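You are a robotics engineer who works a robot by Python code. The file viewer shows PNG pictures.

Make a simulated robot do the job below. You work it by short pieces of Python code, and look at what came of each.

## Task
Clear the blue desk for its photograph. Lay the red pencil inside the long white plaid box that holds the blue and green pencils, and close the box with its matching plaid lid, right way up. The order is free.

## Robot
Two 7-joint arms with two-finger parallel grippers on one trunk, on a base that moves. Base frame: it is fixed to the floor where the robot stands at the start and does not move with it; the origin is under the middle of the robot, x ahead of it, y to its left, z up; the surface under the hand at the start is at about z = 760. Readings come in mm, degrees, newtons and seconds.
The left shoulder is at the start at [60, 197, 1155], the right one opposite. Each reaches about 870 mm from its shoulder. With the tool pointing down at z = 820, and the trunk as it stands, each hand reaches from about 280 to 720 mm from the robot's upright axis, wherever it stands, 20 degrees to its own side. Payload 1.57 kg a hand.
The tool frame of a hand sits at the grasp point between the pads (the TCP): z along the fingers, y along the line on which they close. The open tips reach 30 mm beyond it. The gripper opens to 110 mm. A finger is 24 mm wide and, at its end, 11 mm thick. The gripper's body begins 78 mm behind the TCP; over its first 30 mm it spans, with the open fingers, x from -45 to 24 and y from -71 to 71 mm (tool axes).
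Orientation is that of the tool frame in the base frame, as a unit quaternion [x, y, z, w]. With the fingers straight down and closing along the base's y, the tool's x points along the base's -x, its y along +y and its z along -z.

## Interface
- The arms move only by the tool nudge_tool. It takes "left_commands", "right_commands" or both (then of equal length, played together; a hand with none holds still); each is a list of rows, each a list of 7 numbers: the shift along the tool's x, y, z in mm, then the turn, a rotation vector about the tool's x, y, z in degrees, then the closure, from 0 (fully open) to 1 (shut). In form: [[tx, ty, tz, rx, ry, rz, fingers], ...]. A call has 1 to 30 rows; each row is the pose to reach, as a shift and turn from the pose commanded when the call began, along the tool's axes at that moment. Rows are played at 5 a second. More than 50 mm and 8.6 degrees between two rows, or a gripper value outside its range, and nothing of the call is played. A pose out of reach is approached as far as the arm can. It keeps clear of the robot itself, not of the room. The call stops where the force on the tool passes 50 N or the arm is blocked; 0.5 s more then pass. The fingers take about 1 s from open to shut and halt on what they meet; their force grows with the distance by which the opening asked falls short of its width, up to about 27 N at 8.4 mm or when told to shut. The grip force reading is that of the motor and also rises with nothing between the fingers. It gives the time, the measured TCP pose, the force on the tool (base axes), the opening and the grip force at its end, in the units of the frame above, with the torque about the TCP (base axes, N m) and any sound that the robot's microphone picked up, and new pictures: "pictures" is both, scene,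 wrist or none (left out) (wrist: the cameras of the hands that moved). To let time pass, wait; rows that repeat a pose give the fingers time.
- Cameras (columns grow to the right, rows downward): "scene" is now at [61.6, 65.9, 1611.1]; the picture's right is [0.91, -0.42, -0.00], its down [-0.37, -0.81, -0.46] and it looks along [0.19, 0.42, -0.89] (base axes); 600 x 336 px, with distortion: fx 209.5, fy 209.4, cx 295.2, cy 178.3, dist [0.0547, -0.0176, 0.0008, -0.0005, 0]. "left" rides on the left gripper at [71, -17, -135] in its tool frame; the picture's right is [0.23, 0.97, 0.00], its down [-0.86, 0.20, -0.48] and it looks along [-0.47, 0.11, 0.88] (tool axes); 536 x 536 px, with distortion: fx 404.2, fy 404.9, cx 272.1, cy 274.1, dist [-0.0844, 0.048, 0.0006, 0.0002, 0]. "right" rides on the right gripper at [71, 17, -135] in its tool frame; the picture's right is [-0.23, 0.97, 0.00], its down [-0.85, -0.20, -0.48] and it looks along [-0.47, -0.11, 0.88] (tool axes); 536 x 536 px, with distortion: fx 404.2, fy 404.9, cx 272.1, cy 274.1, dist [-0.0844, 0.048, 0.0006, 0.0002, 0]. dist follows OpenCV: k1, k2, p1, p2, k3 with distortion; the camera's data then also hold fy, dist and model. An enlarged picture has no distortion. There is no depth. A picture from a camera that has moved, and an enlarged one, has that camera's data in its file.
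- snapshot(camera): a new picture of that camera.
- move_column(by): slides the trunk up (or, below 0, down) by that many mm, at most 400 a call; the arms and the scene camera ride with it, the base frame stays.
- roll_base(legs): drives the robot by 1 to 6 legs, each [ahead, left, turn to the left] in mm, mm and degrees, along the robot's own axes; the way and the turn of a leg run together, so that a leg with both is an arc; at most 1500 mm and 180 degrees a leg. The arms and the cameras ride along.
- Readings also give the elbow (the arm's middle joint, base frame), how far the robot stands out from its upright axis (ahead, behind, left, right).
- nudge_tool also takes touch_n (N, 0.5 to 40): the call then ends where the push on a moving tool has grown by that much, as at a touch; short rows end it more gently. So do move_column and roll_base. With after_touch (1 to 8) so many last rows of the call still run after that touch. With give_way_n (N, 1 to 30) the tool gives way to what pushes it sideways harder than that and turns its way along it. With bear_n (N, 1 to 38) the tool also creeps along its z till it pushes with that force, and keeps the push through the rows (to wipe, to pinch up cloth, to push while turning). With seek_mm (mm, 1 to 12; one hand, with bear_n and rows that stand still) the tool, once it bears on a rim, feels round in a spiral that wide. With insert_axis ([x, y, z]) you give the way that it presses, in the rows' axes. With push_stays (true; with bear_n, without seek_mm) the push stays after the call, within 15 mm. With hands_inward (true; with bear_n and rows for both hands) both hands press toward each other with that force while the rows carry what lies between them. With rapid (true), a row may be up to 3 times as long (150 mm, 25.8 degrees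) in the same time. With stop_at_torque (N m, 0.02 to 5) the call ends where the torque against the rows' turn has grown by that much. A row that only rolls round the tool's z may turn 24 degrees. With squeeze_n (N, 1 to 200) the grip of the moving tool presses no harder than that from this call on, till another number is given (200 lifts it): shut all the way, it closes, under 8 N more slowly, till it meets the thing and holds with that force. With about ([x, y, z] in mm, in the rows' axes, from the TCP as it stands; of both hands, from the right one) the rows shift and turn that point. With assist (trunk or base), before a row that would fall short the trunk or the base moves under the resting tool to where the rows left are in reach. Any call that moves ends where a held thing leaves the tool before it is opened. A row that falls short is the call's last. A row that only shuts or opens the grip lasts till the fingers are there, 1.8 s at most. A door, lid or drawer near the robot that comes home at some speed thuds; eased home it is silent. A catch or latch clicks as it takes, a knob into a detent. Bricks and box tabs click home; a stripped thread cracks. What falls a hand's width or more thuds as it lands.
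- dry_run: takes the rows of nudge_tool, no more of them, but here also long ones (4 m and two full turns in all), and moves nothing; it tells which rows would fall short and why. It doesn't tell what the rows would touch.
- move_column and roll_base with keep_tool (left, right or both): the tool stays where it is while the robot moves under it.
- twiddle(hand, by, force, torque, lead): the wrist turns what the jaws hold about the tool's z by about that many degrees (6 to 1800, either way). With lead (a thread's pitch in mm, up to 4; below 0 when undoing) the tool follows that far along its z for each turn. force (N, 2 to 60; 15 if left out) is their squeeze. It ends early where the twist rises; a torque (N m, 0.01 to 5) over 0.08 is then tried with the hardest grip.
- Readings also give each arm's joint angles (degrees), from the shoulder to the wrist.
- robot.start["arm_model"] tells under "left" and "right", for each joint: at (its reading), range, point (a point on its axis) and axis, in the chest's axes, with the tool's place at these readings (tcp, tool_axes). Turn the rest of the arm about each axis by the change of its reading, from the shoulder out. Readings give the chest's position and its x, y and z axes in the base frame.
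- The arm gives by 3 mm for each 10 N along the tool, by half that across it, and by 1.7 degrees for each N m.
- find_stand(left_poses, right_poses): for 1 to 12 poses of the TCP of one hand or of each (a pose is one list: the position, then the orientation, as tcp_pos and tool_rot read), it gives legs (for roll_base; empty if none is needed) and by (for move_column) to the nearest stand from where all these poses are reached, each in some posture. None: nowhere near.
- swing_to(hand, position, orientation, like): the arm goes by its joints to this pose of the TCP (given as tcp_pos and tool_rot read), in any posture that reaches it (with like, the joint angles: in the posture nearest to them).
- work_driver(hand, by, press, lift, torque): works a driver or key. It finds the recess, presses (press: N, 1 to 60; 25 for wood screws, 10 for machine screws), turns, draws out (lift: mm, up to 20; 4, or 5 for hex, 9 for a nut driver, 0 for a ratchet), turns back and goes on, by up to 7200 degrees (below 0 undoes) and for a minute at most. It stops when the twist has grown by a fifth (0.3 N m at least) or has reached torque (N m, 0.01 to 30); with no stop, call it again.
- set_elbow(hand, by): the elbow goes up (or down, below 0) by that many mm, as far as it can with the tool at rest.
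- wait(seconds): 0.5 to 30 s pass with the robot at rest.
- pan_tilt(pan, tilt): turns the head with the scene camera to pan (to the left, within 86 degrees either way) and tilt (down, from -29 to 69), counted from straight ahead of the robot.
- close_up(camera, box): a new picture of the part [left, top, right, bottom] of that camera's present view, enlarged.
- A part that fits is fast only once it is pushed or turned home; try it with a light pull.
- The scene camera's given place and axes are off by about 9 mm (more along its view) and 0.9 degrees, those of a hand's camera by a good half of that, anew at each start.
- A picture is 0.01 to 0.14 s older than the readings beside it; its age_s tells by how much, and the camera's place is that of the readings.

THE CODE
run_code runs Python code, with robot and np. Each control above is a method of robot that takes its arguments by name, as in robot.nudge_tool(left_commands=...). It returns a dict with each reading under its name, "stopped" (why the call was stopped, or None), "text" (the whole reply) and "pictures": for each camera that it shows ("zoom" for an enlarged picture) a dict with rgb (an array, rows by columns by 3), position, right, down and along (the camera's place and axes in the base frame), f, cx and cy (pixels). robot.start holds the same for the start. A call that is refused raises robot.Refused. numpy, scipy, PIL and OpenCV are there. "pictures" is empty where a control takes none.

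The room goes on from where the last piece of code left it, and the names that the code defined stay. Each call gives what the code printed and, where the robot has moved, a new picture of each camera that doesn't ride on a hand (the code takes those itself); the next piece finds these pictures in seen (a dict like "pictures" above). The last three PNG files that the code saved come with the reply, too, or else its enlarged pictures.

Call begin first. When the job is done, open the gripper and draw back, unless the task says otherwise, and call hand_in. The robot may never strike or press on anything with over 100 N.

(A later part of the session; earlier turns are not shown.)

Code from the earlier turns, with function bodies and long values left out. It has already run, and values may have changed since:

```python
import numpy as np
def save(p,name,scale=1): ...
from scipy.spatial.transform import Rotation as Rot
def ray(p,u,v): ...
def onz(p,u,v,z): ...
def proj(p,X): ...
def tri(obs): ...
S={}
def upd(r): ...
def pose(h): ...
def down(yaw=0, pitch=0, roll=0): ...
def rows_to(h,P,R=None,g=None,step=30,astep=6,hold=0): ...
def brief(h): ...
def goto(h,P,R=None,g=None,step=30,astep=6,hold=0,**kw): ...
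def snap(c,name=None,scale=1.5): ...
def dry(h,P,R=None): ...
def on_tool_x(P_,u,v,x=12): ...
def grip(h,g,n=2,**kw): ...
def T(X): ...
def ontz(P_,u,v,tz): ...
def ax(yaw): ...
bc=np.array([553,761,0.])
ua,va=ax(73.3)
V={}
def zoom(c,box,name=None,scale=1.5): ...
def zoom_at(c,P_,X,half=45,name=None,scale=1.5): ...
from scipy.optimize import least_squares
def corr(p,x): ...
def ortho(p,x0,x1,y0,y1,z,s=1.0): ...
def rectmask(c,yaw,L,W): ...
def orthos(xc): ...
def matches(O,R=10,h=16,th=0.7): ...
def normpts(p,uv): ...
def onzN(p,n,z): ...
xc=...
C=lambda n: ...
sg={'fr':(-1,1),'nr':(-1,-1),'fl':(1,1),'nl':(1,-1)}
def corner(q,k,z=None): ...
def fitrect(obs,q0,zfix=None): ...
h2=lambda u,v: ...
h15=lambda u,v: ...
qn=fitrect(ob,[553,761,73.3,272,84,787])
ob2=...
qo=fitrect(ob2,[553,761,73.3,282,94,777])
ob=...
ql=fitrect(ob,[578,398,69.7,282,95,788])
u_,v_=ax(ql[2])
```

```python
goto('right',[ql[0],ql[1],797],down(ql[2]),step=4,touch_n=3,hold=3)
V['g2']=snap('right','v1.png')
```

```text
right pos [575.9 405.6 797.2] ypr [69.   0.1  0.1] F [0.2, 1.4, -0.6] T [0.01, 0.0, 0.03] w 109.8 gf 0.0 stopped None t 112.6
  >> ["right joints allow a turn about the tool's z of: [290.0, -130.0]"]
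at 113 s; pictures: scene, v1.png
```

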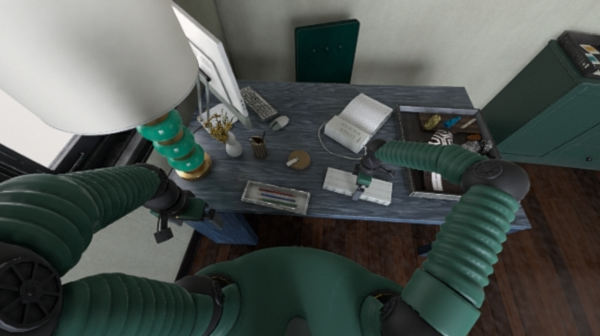

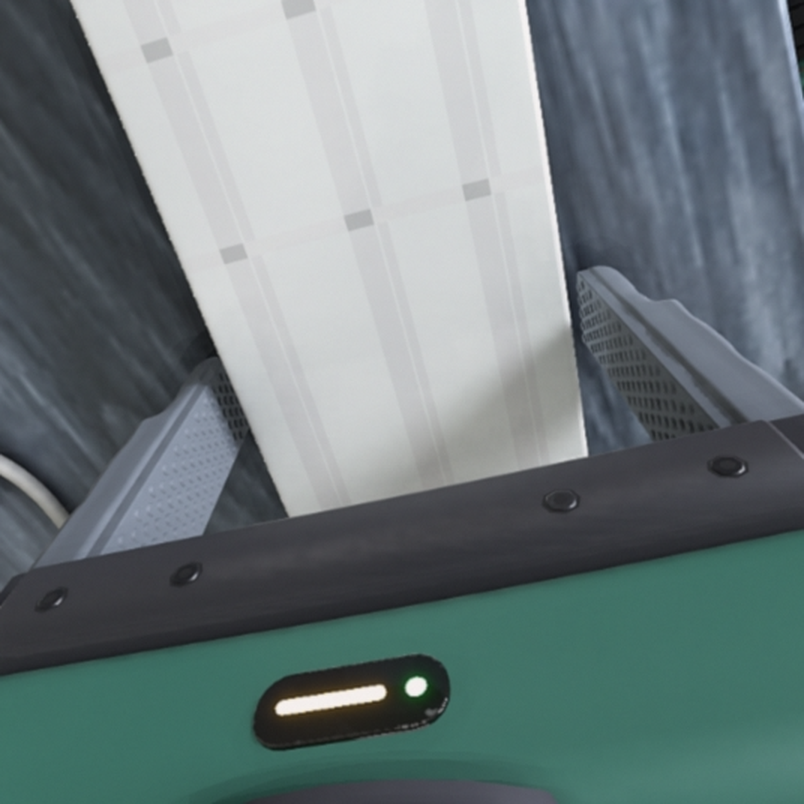

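```python
upd(robot.wait(seconds=1)); print('mean',S['right_mean force'])
grip('right',1.0,n=3,squeeze_n=15)
pg,rg=pose('right')
V['g3']=snap('right'); V['g3z']=zoom('right',[30,0,400,370],'v1.png',1.5)
goto('right',[pg[0],pg[1],820],down(ql[2]),step=5)
goto('right',[pg[0],pg[1],880],down(ql[2]),step=15,hold=2)
upd(robot.wait(seconds=1)); print('mean',S['right_mean force'])
V['g4']=snap('right'); V['g4z']=zoom('right',[30,0,400,370],'v2.png',1.5)
zoom('scene',[305,150,415,215],'v3.png',2)
```

```text
mean [0.16, 0.18, -0.01]
right pos [576.1 405.3 797.1] ypr [68.9  0.1  0.3] F [0.1, 0.1, 0.3] T [0.02, -0.04, -0.01] w 95.1 gf 13.0 stopped None t 115.2
right pos [576.3 405.5 821.8] ypr [69.4 -0.  -0.2] F [0.0, -0.3, -2.1] T [0.0, -0.02, 0.0] w 95.1 gf 13.2 stopped None t 116.6
  >> ["right joints allow a turn about the tool's z of: [290.0, -130.0]"]
right pos [576.9 404.3 878.1] ypr [69.4 -0.  -0.2] F [0.3, 0.5, -2.1] T [-0.01, -0.04, 0.01] w 95.1 gf 13.8 stopped None t 117.9
  >> ["right joints allow a turn about the tool's z of: [280.0, -130.0]"]
mean [-0.04, 0.21, -1.97]
at 119 s; pictures: scene, v1.png, v2.png, v3.png
```

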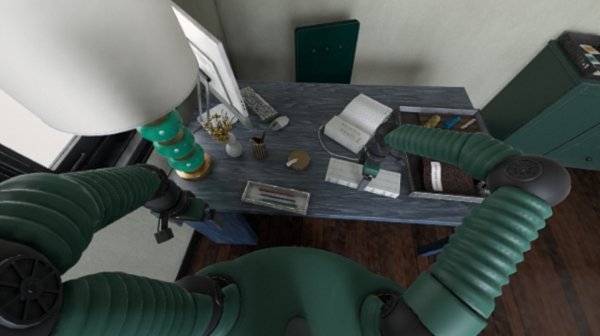

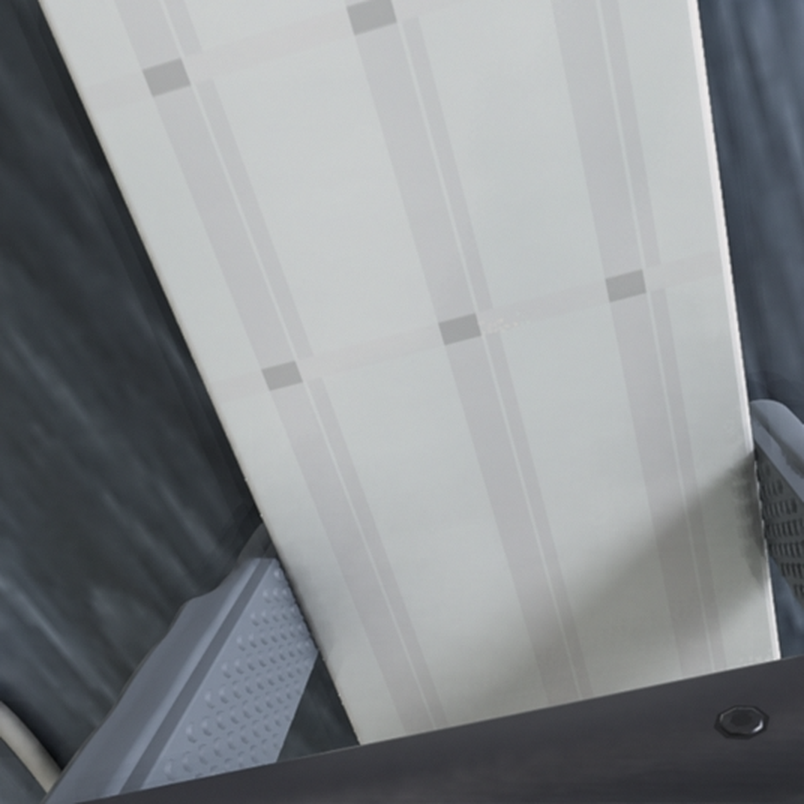

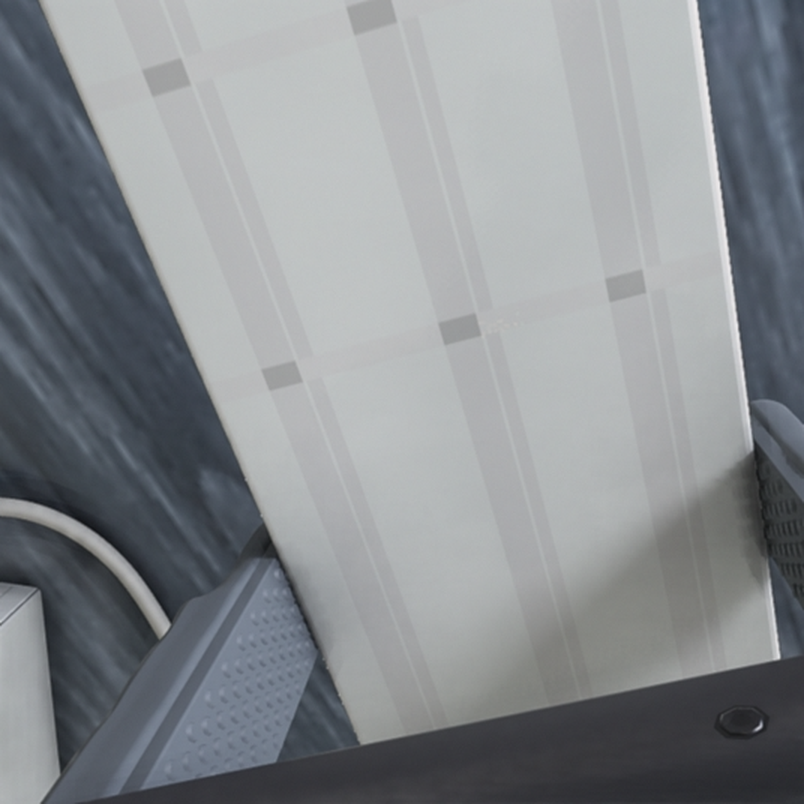

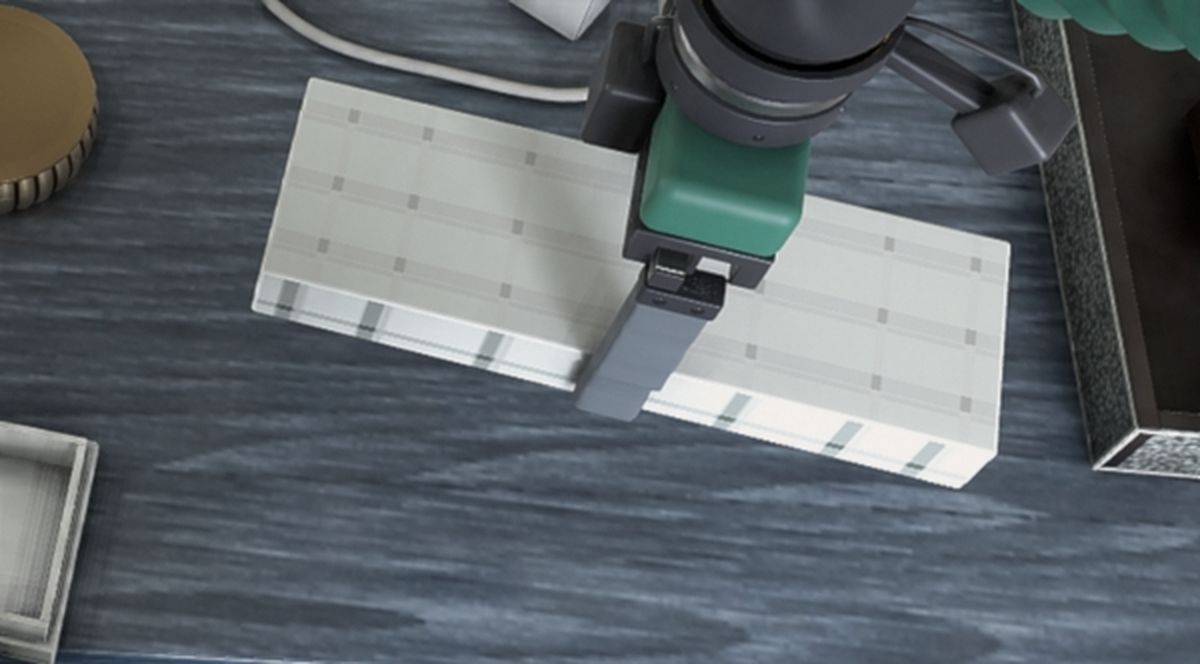

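```python
Pg=C('g3z')
def toT(X): return rg.inv().apply(X-pg)
for k,uv in dict(m2=(371,16),m3=(460,328),m3f=(282,376),m3n=(626,286),ef1=(39,2),ef2=(358,742),en1=(697,2),en2=(779,655)).items():
    X=onz(Pg,*h15(*uv),792.2); print(k,toT(X).round(2),((X-[ql[0],ql[1],0])@u_).round(1),((X-[ql[0],ql[1],0])@v_).round(1))
print('lid centre in tool',toT(np.array([ql[0],ql[1],792.2])).round(2), (rg.inv()*down(ql[2])).as_rotvec(degrees=True))
goto('right',[560,600,880],down(71),step=20)
goto('right',[qn[0],qn[1],850],down(73.0),step=20,hold=3)
V['h1']=snap('right','v1.png')
V['h1s']=zoom('scene',[232,160,322,225],'v2.png',2)
V['h1l']=snap('left','v3.png')
```

```text
m2 [92.26  0.19  5.  ] -93.3 -0.9
m3 [45.81  0.74  4.95] -46.9 -1.1
m3f [ 45.39 -32.3    4.77] -46.6 31.9
m3n [45.74 30.1   5.11] -46.6 -30.5
ef1 [105.32 -46.57   4.75] -106.7 45.8
ef2 [-35.5  -46.07   4.61] 34.2 46.2
en1 [82.56 47.61  5.25] -83.3 -48.2
en2 [-35.53  48.23   5.13] 34.8 -48.1
lid centre in tool [-1.06 -0.12  4.9 ] [ 0.31865385 -0.05836365 -0.33687809]
right pos [558.7 600.4 879.8] ypr [70.8 -0.3 -0. ] F [1.0, -0.3, -2.3] T [-0.02, 0.01, -0.01] w 95.1 gf 13.5 stopped None t 121.9
  >> ["right joints allow a turn about the tool's z of: [240.0, -160.0]"]
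right pos [554.6 762.  849.4] ypr [73.   0.1 -0.3] F [-1.1, 0.1, -2.3] T [0.01, -0.04, -0.01] w 95.1 gf 12.6 stopped None t 124.4
  >> ["right joints allow a turn about the tool's z of: [200.0, -170.0]"]
at 124 s; pictures: scene, v1.png, v2.png, v3.png
```

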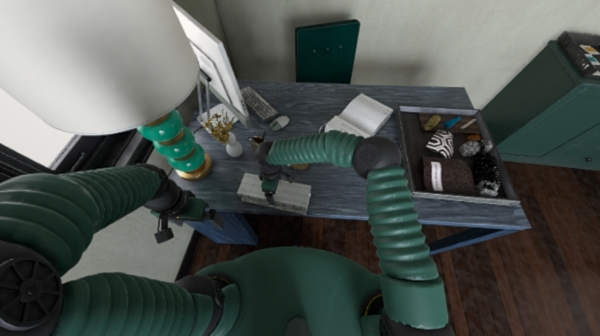

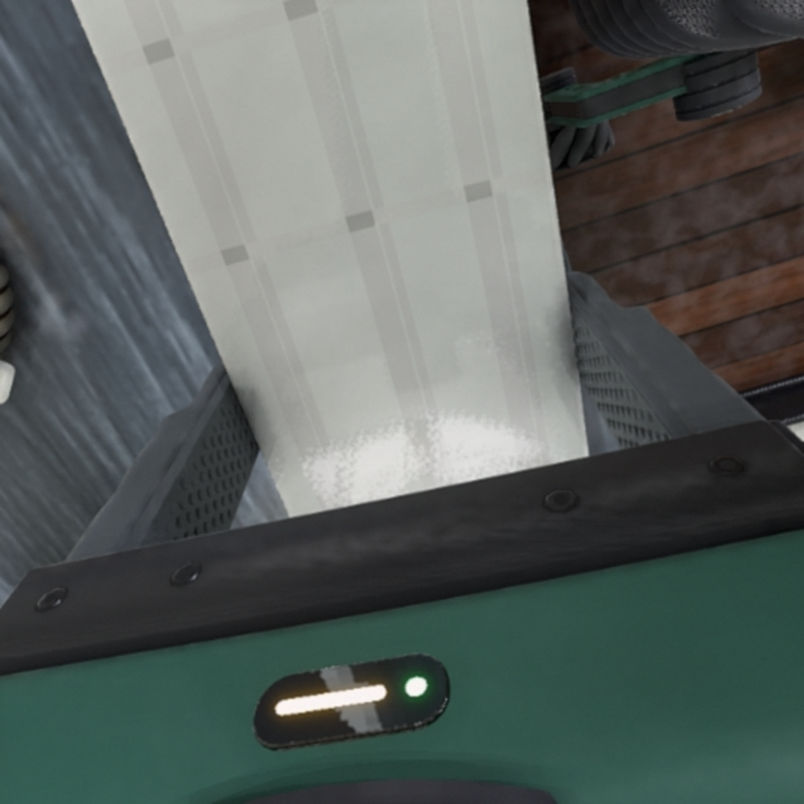

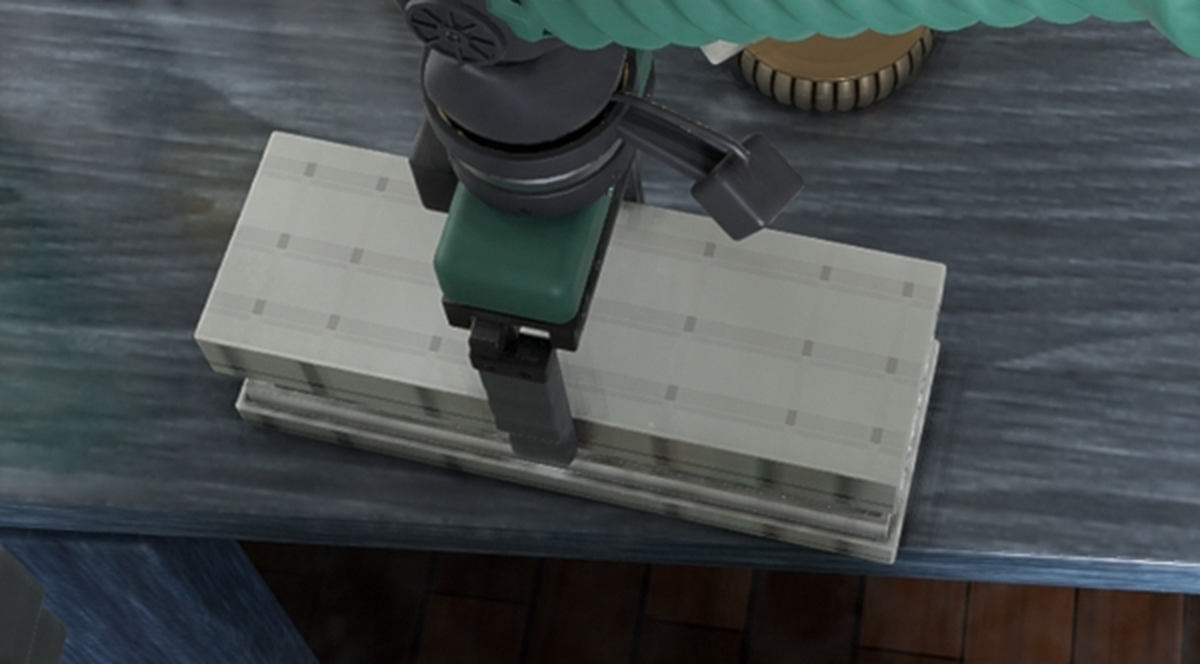

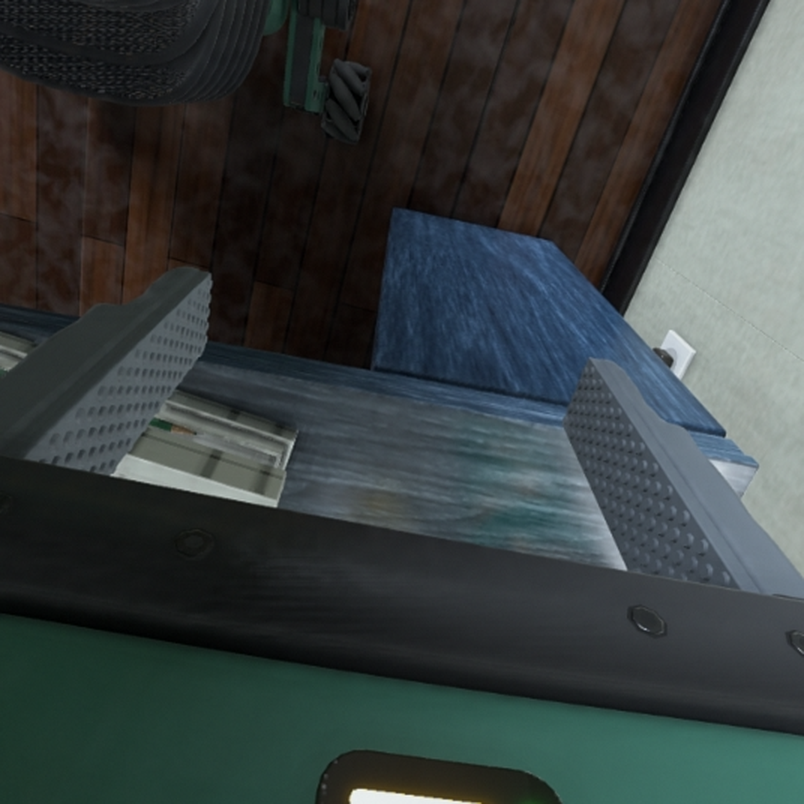

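```python
Rt=down(73.0)*(Rot.from_rotvec(np.radians([0.2,-0.05,-0.3]))).inv()
Pt=np.array([552.05,761.2,829.5])
def settle(h,P,R,n=3,tol=0.5,**kw):
    for i in range(n):
        goto(h,P,R,step=5,hold=2,**kw)
        p0,r0=pose(h)
        if np.linalg.norm((p0-P)[:2])<tol and np.degrees((r0.inv()*R).magnitude())<0.25: break
settle('right',Pt,Rt)
V['h2a']=zoom('scene',[236,176,276,208],'v1.png',2)
V['h2b']=zoom('scene',[284,186,324,220],'v2.png',2)
V['h2l']=zoom('left',[90,240,230,350],'v3.png',1.5)
```

```text
right pos [551.6 761.5 831.4] ypr [72.4  0.4  0.4] F [0.5, 0.3, -1.8] T [0.02, -0.02, -0.02] w 95.1 gf 12.8 stopped None t 126.0
  >> ["right joints allow a turn about the tool's z of: [190.0, -170.0]"]
right pos [551.1 762.2 828.1] ypr [72.8 -0.1  0.5] F [-0.2, -0.5, -1.9] T [0.0, 0.01, 0.01] w 95.1 gf 13.2 stopped None t 126.7
  >> ["right joints allow a turn about the tool's z of: [200.0, -170.0]"]
right pos [551.9 760.4 829.3] ypr [72.9 -0.1  0.2] F [-0.4, 0.1, -2.3] T [0.01, 0.01, -0.01] w 95.1 gf 12.5 stopped None t 127.4
  >> ["right joints allow a turn about the tool's z of: [190.0, -170.0]"]
at 127 s; pictures: scene, v1.png, v2.png, v3.png
```

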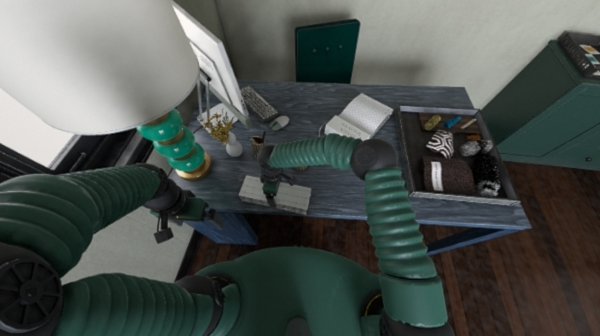

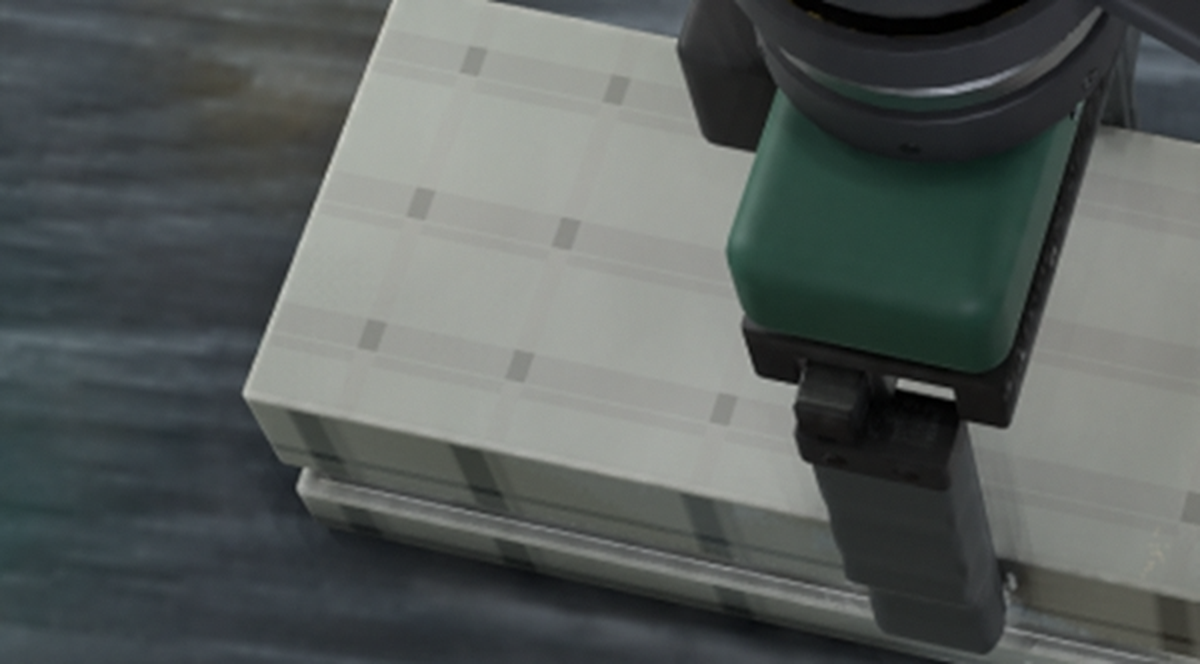

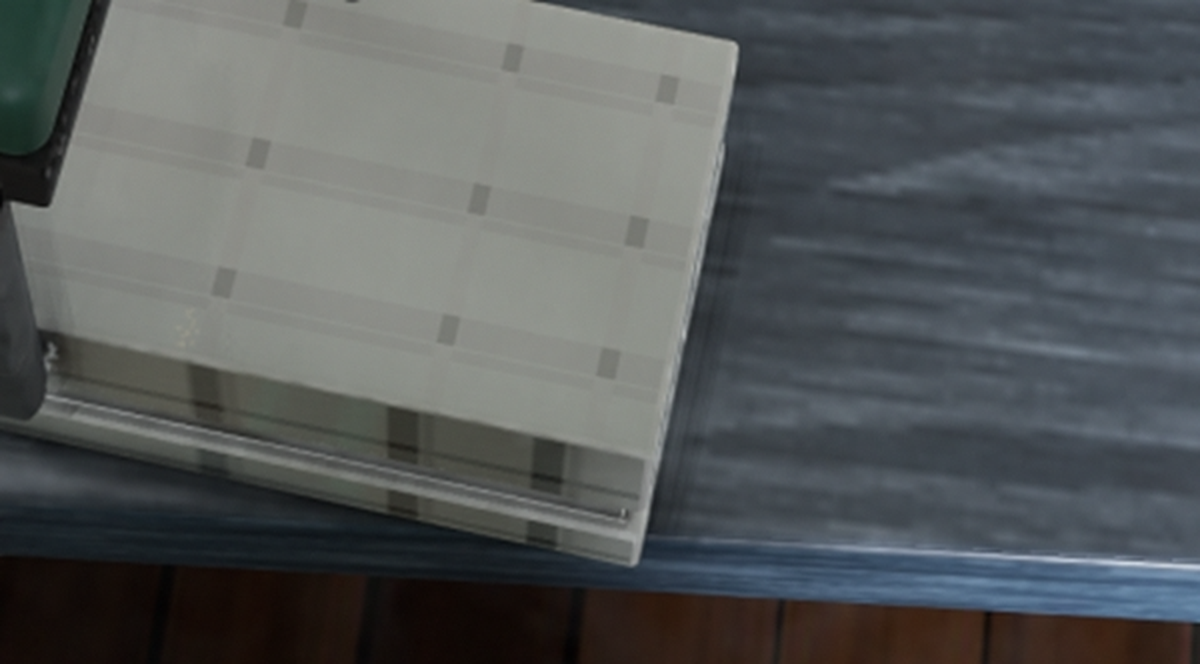

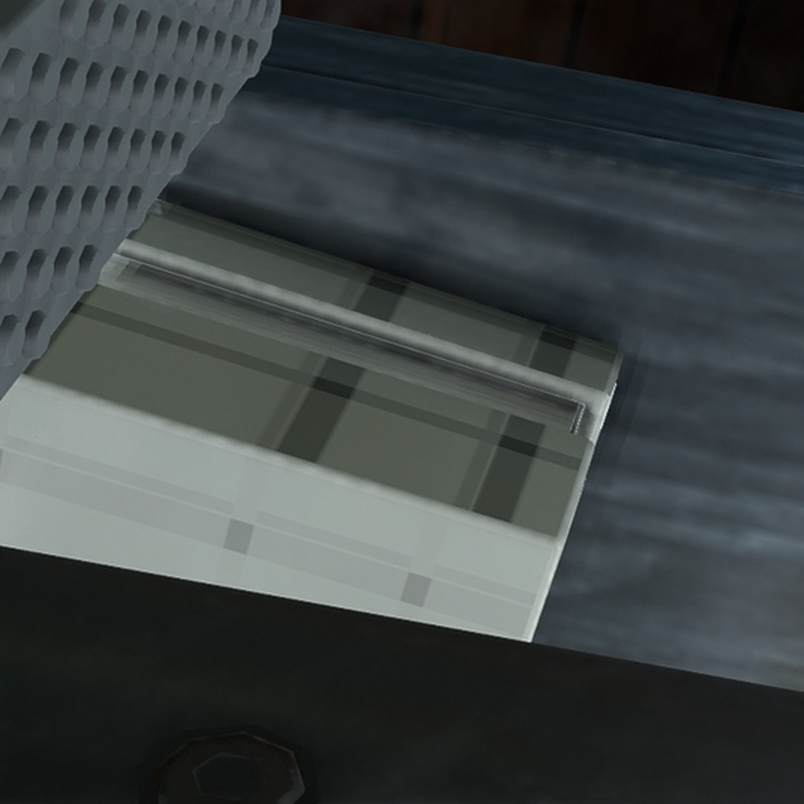

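```python
goto('right',[552.05,761.2,811],Rt,step=1.2,touch_n=4,hold=1)
upd(robot.wait(seconds=0.6)); print('mean',S['right_mean force']); brief('right')
V['h3a']=zoom('scene',[232,160,322,225],'v1.png',2)
V['h3l']=zoom('left',[90,240,230,350],'v3.png',1.5)
```

```text
right pos [552.5 761.4 815. ] ypr [72.5  0.1  0.2] F [0.3, -0.9, -1.7] T [-0.08, -0.01, 0.04] w 95.1 gf 13.2 stopped stopped in row 15 (right hand): the force on the tool changed by as much as was asked; the commanded pose now lies on the row's line, as far along as the tool got t 130.9
  >> ["right joints allow a turn about the tool's z of: [190.0, -170.0]", "stopped in row 15 (right hand): the force on the tool changed by as much as was asked; the commanded pose now lies on the row's line, as far along as the tool got"]
mean [-0.34, 0.28, -1.13]
right pos [552.6 761.3 815.1] ypr [72.5  0.1  0.2] F [-0.4, 0.0, -1.4] T [0.06, 0.0, 0.05] w 95.1 gf 14.0 stopped None t 131.5
at 132 s; pictures: scene, v1.png, v3.png
```

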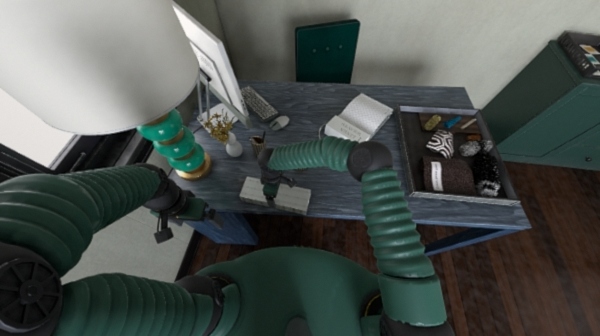

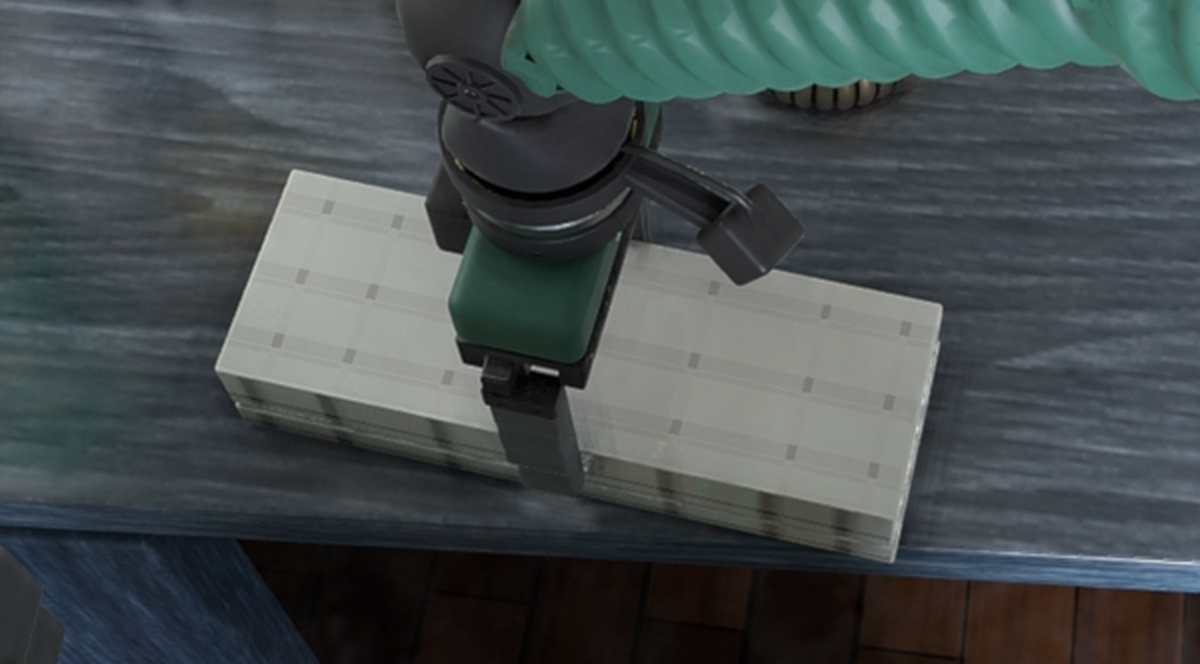

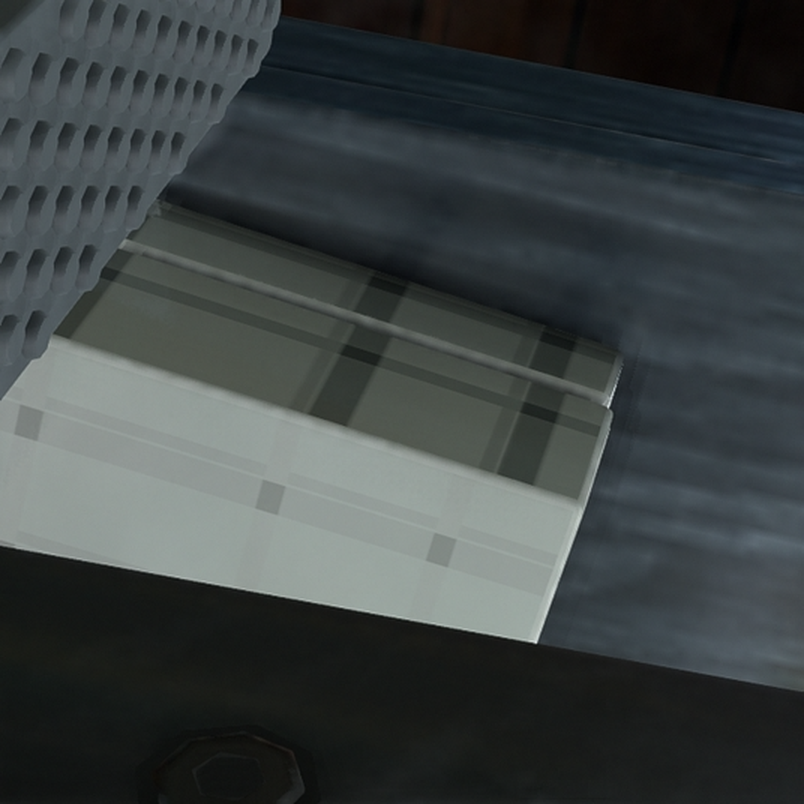

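```python
r=upd(robot.nudge_tool(right_commands=[[0,0,0,0,0,0,1.0]]*8,bear_n=10)); print(r['text'])
V['h4l']=zoom('left',[90,240,230,350],'v3.png',1.5)
V['h4']=snap('right','v1.png')
```

```text
clock: 133.3
left_tcp_pos: [391.6, 976.1, 1004.7]
left_tool_rot: [0.079, 0.997, -0.001, -0.001]
left_wrist_force: [-1.0, 0.7, -0.3]
left_mean force: [0.08, 0.02, -0.24]
left_ft_torque: [-0.02, 0.01, -0.02]
left_width: 109.9
left_finger_force: 0.0
left_joint angles: [32.1, -5.6, 2.4, 146.6, 0.5, 39.0, -30.1]
left_elbow: [185.1, 897.1, 1467.2]
right_tcp_pos: [552.7, 761.3, 814.9]
right_tool_rot: [-0.592, 0.806, 0.001, -0.002]
right_wrist_force: [-0.3, -1.0, 8.3]
right_mean force: [-0.54, -0.85, 7.64]
right_ft_torque: [-0.04, 0.02, 0.03]
right_width: 95.1
right_finger_force: 13.2
right_joint angles: [-8.4, 73.6, 50.7, 81.9, -63.8, 55.8, -5.4]
right_elbow: [418.9, 530.6, 1221.9]
right joints allow a turn about the tool's z of: [190.0, -170.0]
trunk travel left (down, up): [-650.0, 340.0]
robot x, y, heading: [87.4, 708.6, -9.2]
stands out: [516.0, 332.0, 381.0, 293.0]
chest position: [89.4, 711.0, 1153.9]
chest axes: [[0.9876, -0.1573, -0.0009], [0.1573, 0.9876, -0.0008], [0.001, 0.0007, 1.0]]
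head pan, tilt: [5.0, 61.9]
at 133 s; pictures: scene, v3.png, v1.png
```

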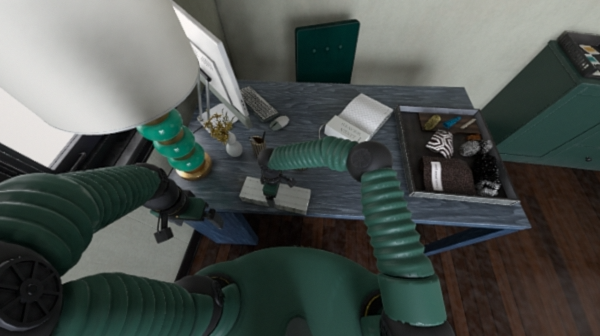

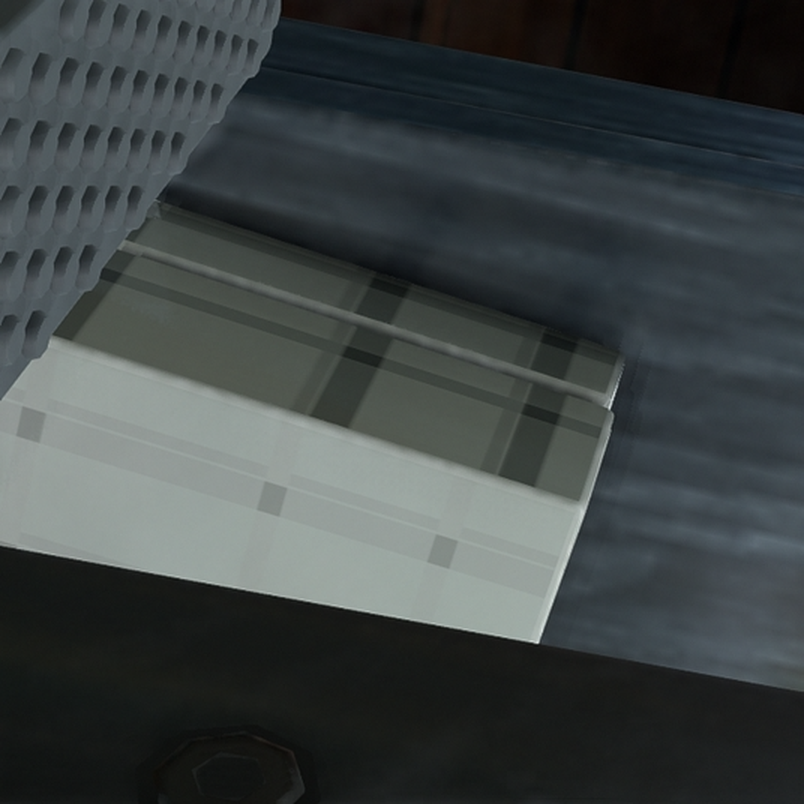

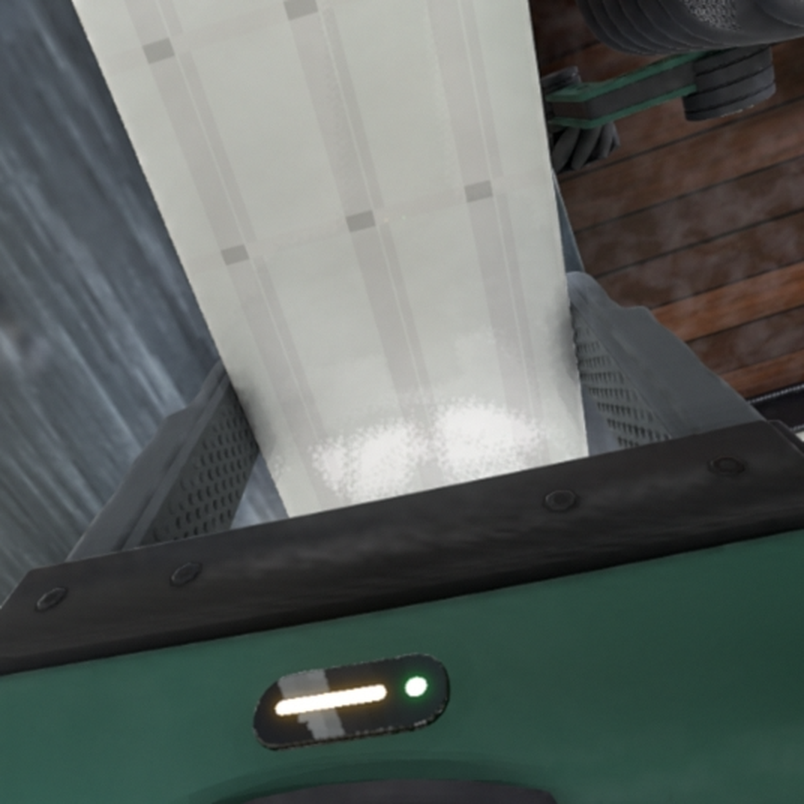

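```python
grip('right',0.0,n=2)
goto('right',[552.6,761.3,865],down(72.7),step=6,touch_n=5)
grip('right',0.85,n=2)
bc=np.array([552.2,762,0]); ua,va=ax(73)
for s_ in (0,-95,95):
    P=bc+s_*ua
    goto('right',P+[0,0,858],down(73),step=20,hold=1)
    goto('right',P+[0,0,834],down(73),step=3,touch_n=3)
    z_touch=S['right_tcp_pos'][2]
    r=upd(robot.nudge_tool(right_commands=[[0,0,0,0,0,0,0.85]]*7,bear_n=18))
    print('== at',s_,'touch',z_touch,'pressed',S['right_tcp_pos'],S['right_mean force'],[l for l in r['text'].split('\n') if 'sound' in l or 'click' in l])
    goto('right',P+[0,0,860],down(73),step=8)
```

```text
right pos [552.5 760.7 815.2] ypr [72.6  0.1  0.1] F [-1.1, -0.3, -0.4] T [-0.01, 0.02, 0.0] w 109.9 gf 0.1 stopped None t 135.2
right pos [552.3 762.3 862.3] ypr [72.6  0.   0.2] F [-0.4, -0.2, 0.2] T [0.03, 0.0, 0.02] w 109.9 gf 0.1 stopped None t 137.7
  >> ["right joints allow a turn about the tool's z of: [200.0, -170.0]"]
right pos [551.9 762.1 862.4] ypr [72.6  0.2 -0. ] F [0.0, -1.0, -0.2] T [0.02, 0.0, 0.03] w 16.6 gf 0.1 stopped None t 141.8
right pos [553.  761.7 857.6] ypr [73.2  0.3  0.1] F [-1.0, 1.2, -0.8] T [0.02, 0.02, 0.02] w 16.6 gf 0.1 stopped None t 142.6
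  >> ["right joints allow a turn about the tool's z of: [200.0, -170.0]"]
right pos [552.5 763.3 841.2] ypr [73.2 -0.1  0.2] F [-0.4, 0.1, 0.3] T [-0.03, -0.03, 0.01] w 16.6 gf 0.1 stopped stopped in row 7 (right hand): the force on the tool changed by as much as was asked; the commanded pose now lies on the row's line, as far along as the tool got t 144.5
  >> ["right joints allow a turn about the tool's z of: [200.0, -170.0]", "stopped in row 7 (right hand): the force on the tool changed by as much as was asked; the commanded pose now lies on the row's line, as far along as the tool got"]
== at 0 touch 841.2 pressed [552.3, 763.2, 840.8] [-0.49, -1.39, 16.12] []
right pos [551.3 761.6 851.9] ypr [72.6 -0.  -0.3] F [-0.2, 0.3, 0.5] T [0.0, 0.0, 0.0] w 16.5 gf 0.0 stopped None t 147.2
  >> ["right joints allow a turn about the tool's z of: [200.0, -170.0]"]
right pos [524.9 669.7 857.7] ypr [73.2  0.   0.2] F [-0.6, 0.4, 0.5] T [0.03, -0.05, 0.03] w 16.5 gf 0.1 stopped None t 148.7
  >> ["right joints allow a turn about the tool's z of: [220.0, -170.0]"]
right pos [525.1 671.5 840.7] ypr [73.2 -0.   0.3] F [1.0, -0.6, 1.7] T [0.03, -0.03, 0.01] w 16.5 gf 0.1 stopped stopped in row 8 (right hand): the force on the tool changed by as much as was asked; the commanded pose now lies on the row's line, as far along as the tool got t 150.7
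  >> ["right joints allow a turn about the tool's z of: [220.0, -170.0]", "stopped in row 8 (right hand): the force on the tool changed by as much as was asked; the commanded pose now lies on the row's line, as far along as the tool got"]
== at -95 touch 840.7 pressed [525.1, 671.6, 840.6] [-0.98, -2.04, 15.81] []
right pos [524.6 669.9 853.7] ypr [72.6  0.   0.2] F [-0.5, -0.1, -0.7] T [-0.02, 0.03, -0.01] w 16.4 gf 0.1 stopped None t 153.4
  >> ["right joints allow a turn about the tool's z of: [220.0, -170.0]"]
right pos [576.9 852.7 857.9] ypr [73.2 -0.2  0.3] F [-0.1, 0.1, -0.8] T [-0.03, -0.03, -0.01] w 16.4 gf 0.1 stopped None t 155.9
  >> ["right joints allow a turn about the tool's z of: [70.0, -160.0]"]
right pos [583.5 853.6 840.9] ypr [73.   0.3 -0.4] F [0.5, 0.8, 0.5] T [-0.02, 0.01, 0.03] w 16.4 gf 0.1 stopped stopped in row 8 (right hand): the force on the tool changed by as much as was asked; the commanded pose now lies on the row's line, as far along as the tool got t 158.0
  >> ["right joints allow a turn about the tool's z of: [30.0, -160.0]", "stopped in row 8 (right hand): the force on the tool changed by as much as was asked; the commanded pose now lies on the row's line, as far along as the tool got"]
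== at 95 touch 840.9 pressed [581.4, 854.1, 841.1] [0.04, -0.64, 15.75] []
right pos [581.1 852.  852. ] ypr [73.2  0.1 -0.1] F [0.0, 0.5, -1.0] T [0.01, 0.0, -0.02] w 16.4 gf 0.1 stopped None t 160.7
  >> ["right joints allow a turn about the tool's z of: [50.0, -160.0]"]
at 161 s; pictures: scene
```

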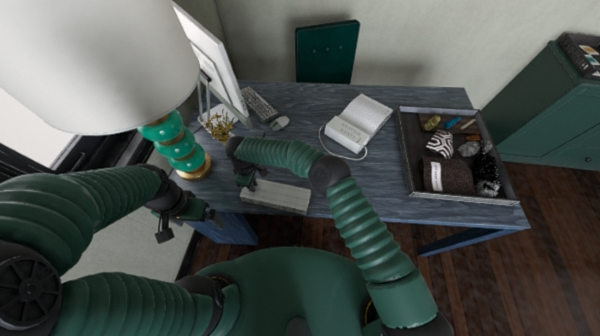

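```python
goto('right',[560,780,930],down(73),step=20)
goto('right',[500,600,960],down(30),g=0,step=20)
goto('right',[430,660,900],down(-5,pitch=-20),step=20,hold=2)
Pv=snap('right','v1.png')
zoom_at('right',corr(Pv,xc),[490,690,785],half=90,name='v2.png')
zoom('scene',[232,160,322,225],'v3.png',2)
```

```text
right pos [559.3 780.2 930. ] ypr [73.  0.  0.] F [0.6, -0.2, -0.4] T [0.0, 0.01, 0.0] w 16.4 gf 0.0 stopped None t 162.4
  >> ["right joints allow a turn about the tool's z of: [180.0, -170.0]"]
right pos [498.9 599.  960. ] ypr [29.9 -0.2  0.3] F [-0.3, 0.0, -0.5] T [0.04, -0.01, 0.01] w 109.6 gf 0.0 stopped None t 164.9
  >> ["right joints allow a turn about the tool's z of: [190.0, -210.0]"]
right pos [431.6 661.7 899.4] ypr [ -5.  -19.8  -0.3] F [0.4, -0.2, 0.2] T [0.02, -0.02, -0.02] w 109.6 gf 0.0 stopped None t 166.9
  >> ["right joints allow a turn about the tool's z of: [40.0, -20.0]"]
at 167 s; pictures: scene, v1.png, v2.png, v3.png
```

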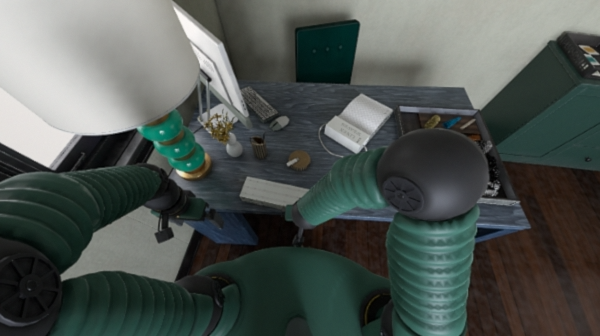

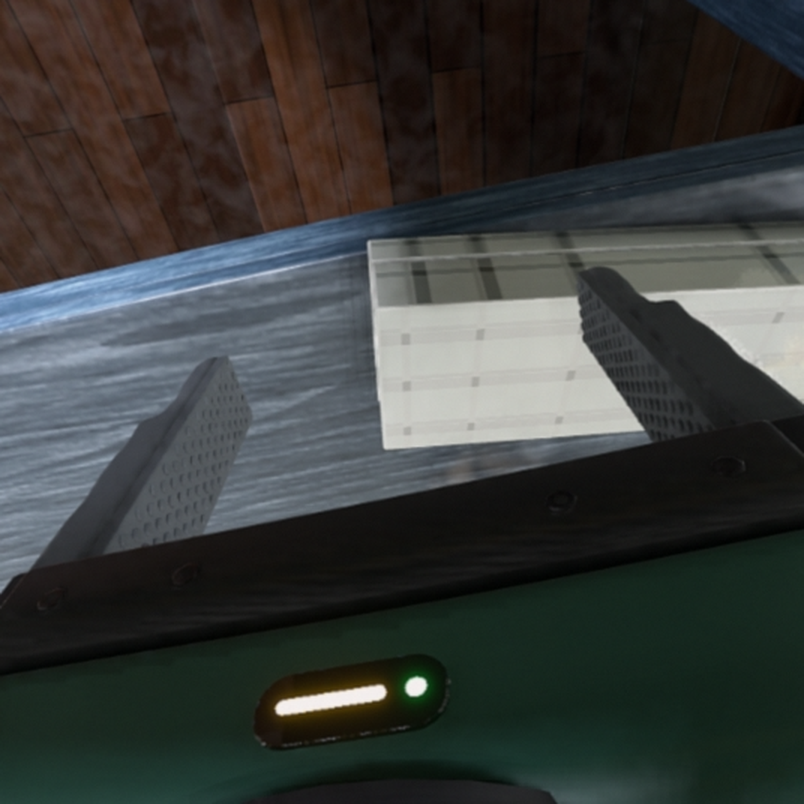

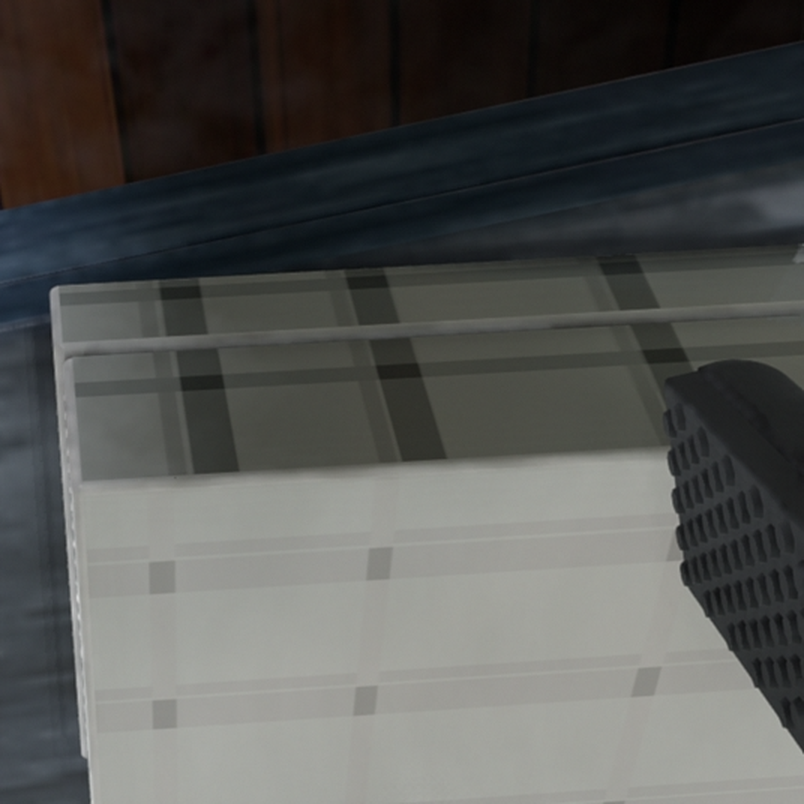

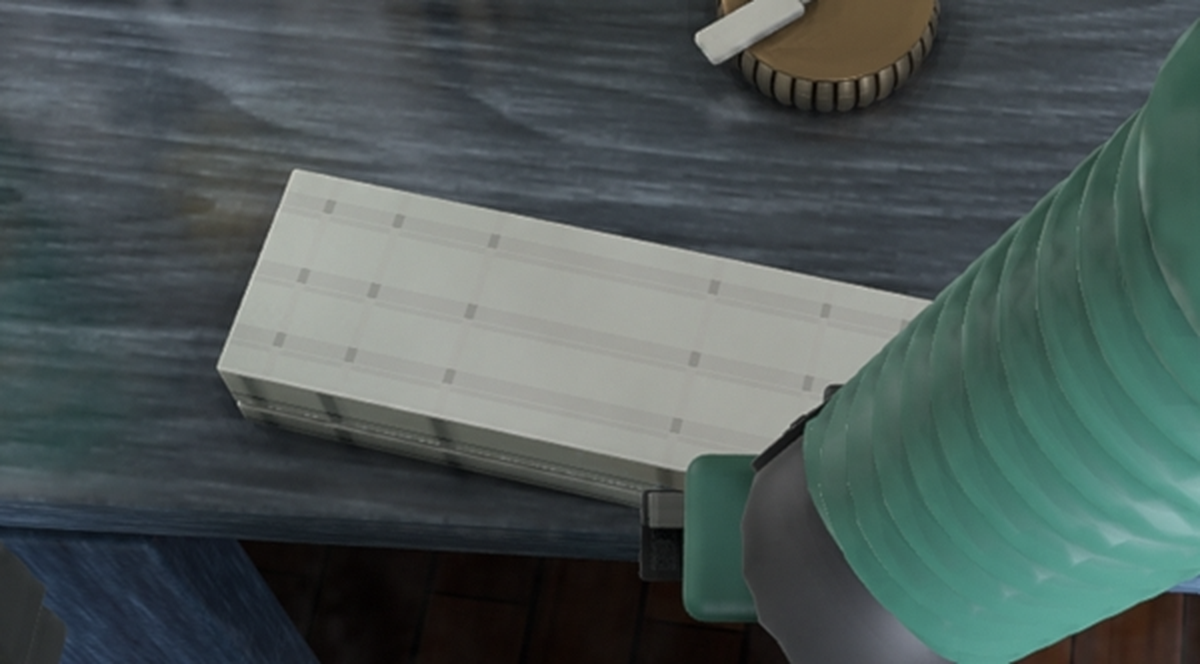

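```python
goto('right',[440,430,1040],down(-9),step=25,hold=2)
upd(robot.wait(seconds=1))
zoom('scene',[180,70,540,240],'v1.png',2)
zoom('scene',[232,160,322,225],'v2.png',2)
```

```text
right pos [ 437.7  430.1 1038.7] ypr [-9.1 -0.1 -0.1] F [-0.6, 0.5, -0.4] T [0.0, -0.01, 0.0] w 109.6 gf 0.1 stopped None t 170.5
  >> ["right joints allow a turn about the tool's z of: [170.0, -230.0]"]
at 172 s; pictures: scene, v1.png, v2.png
```

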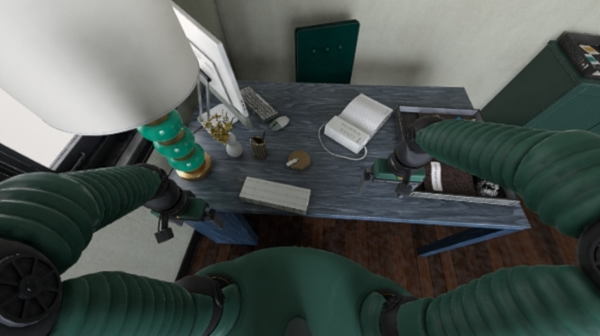

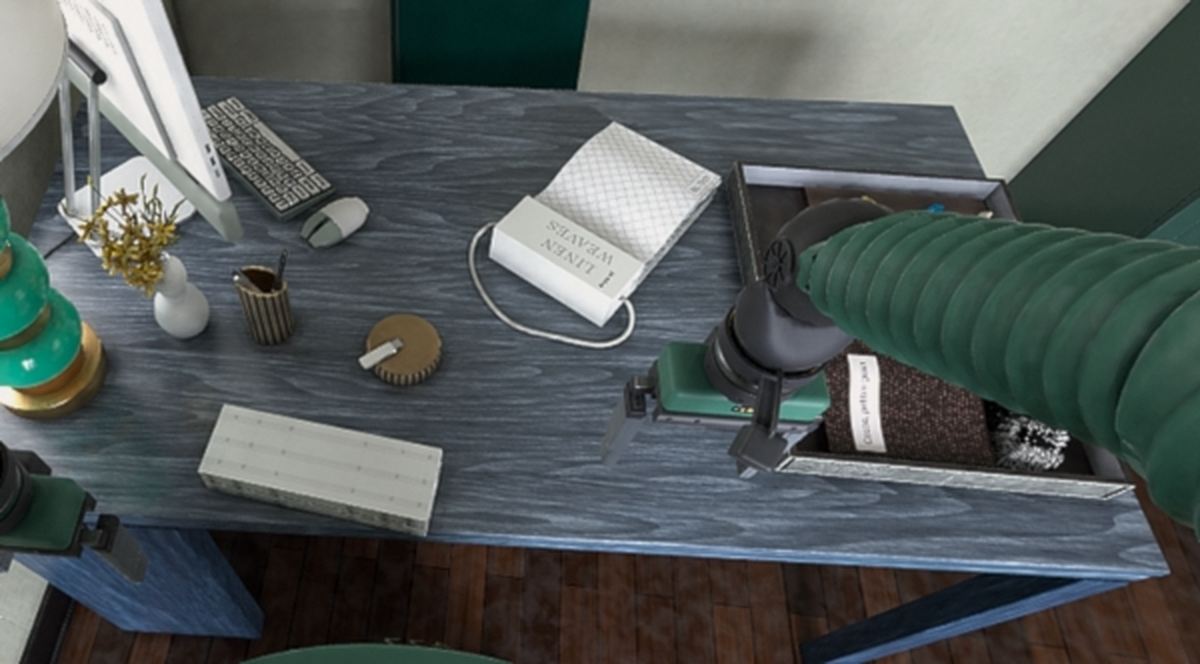

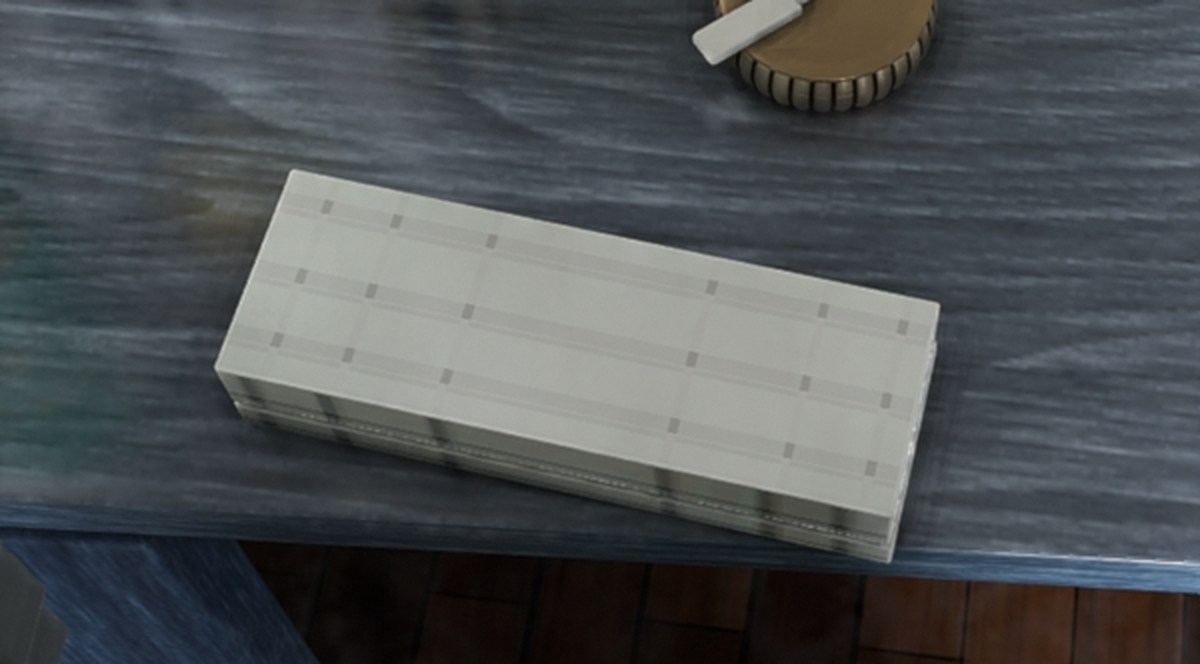

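Request:
hand_in()

```text
Handed in.
```

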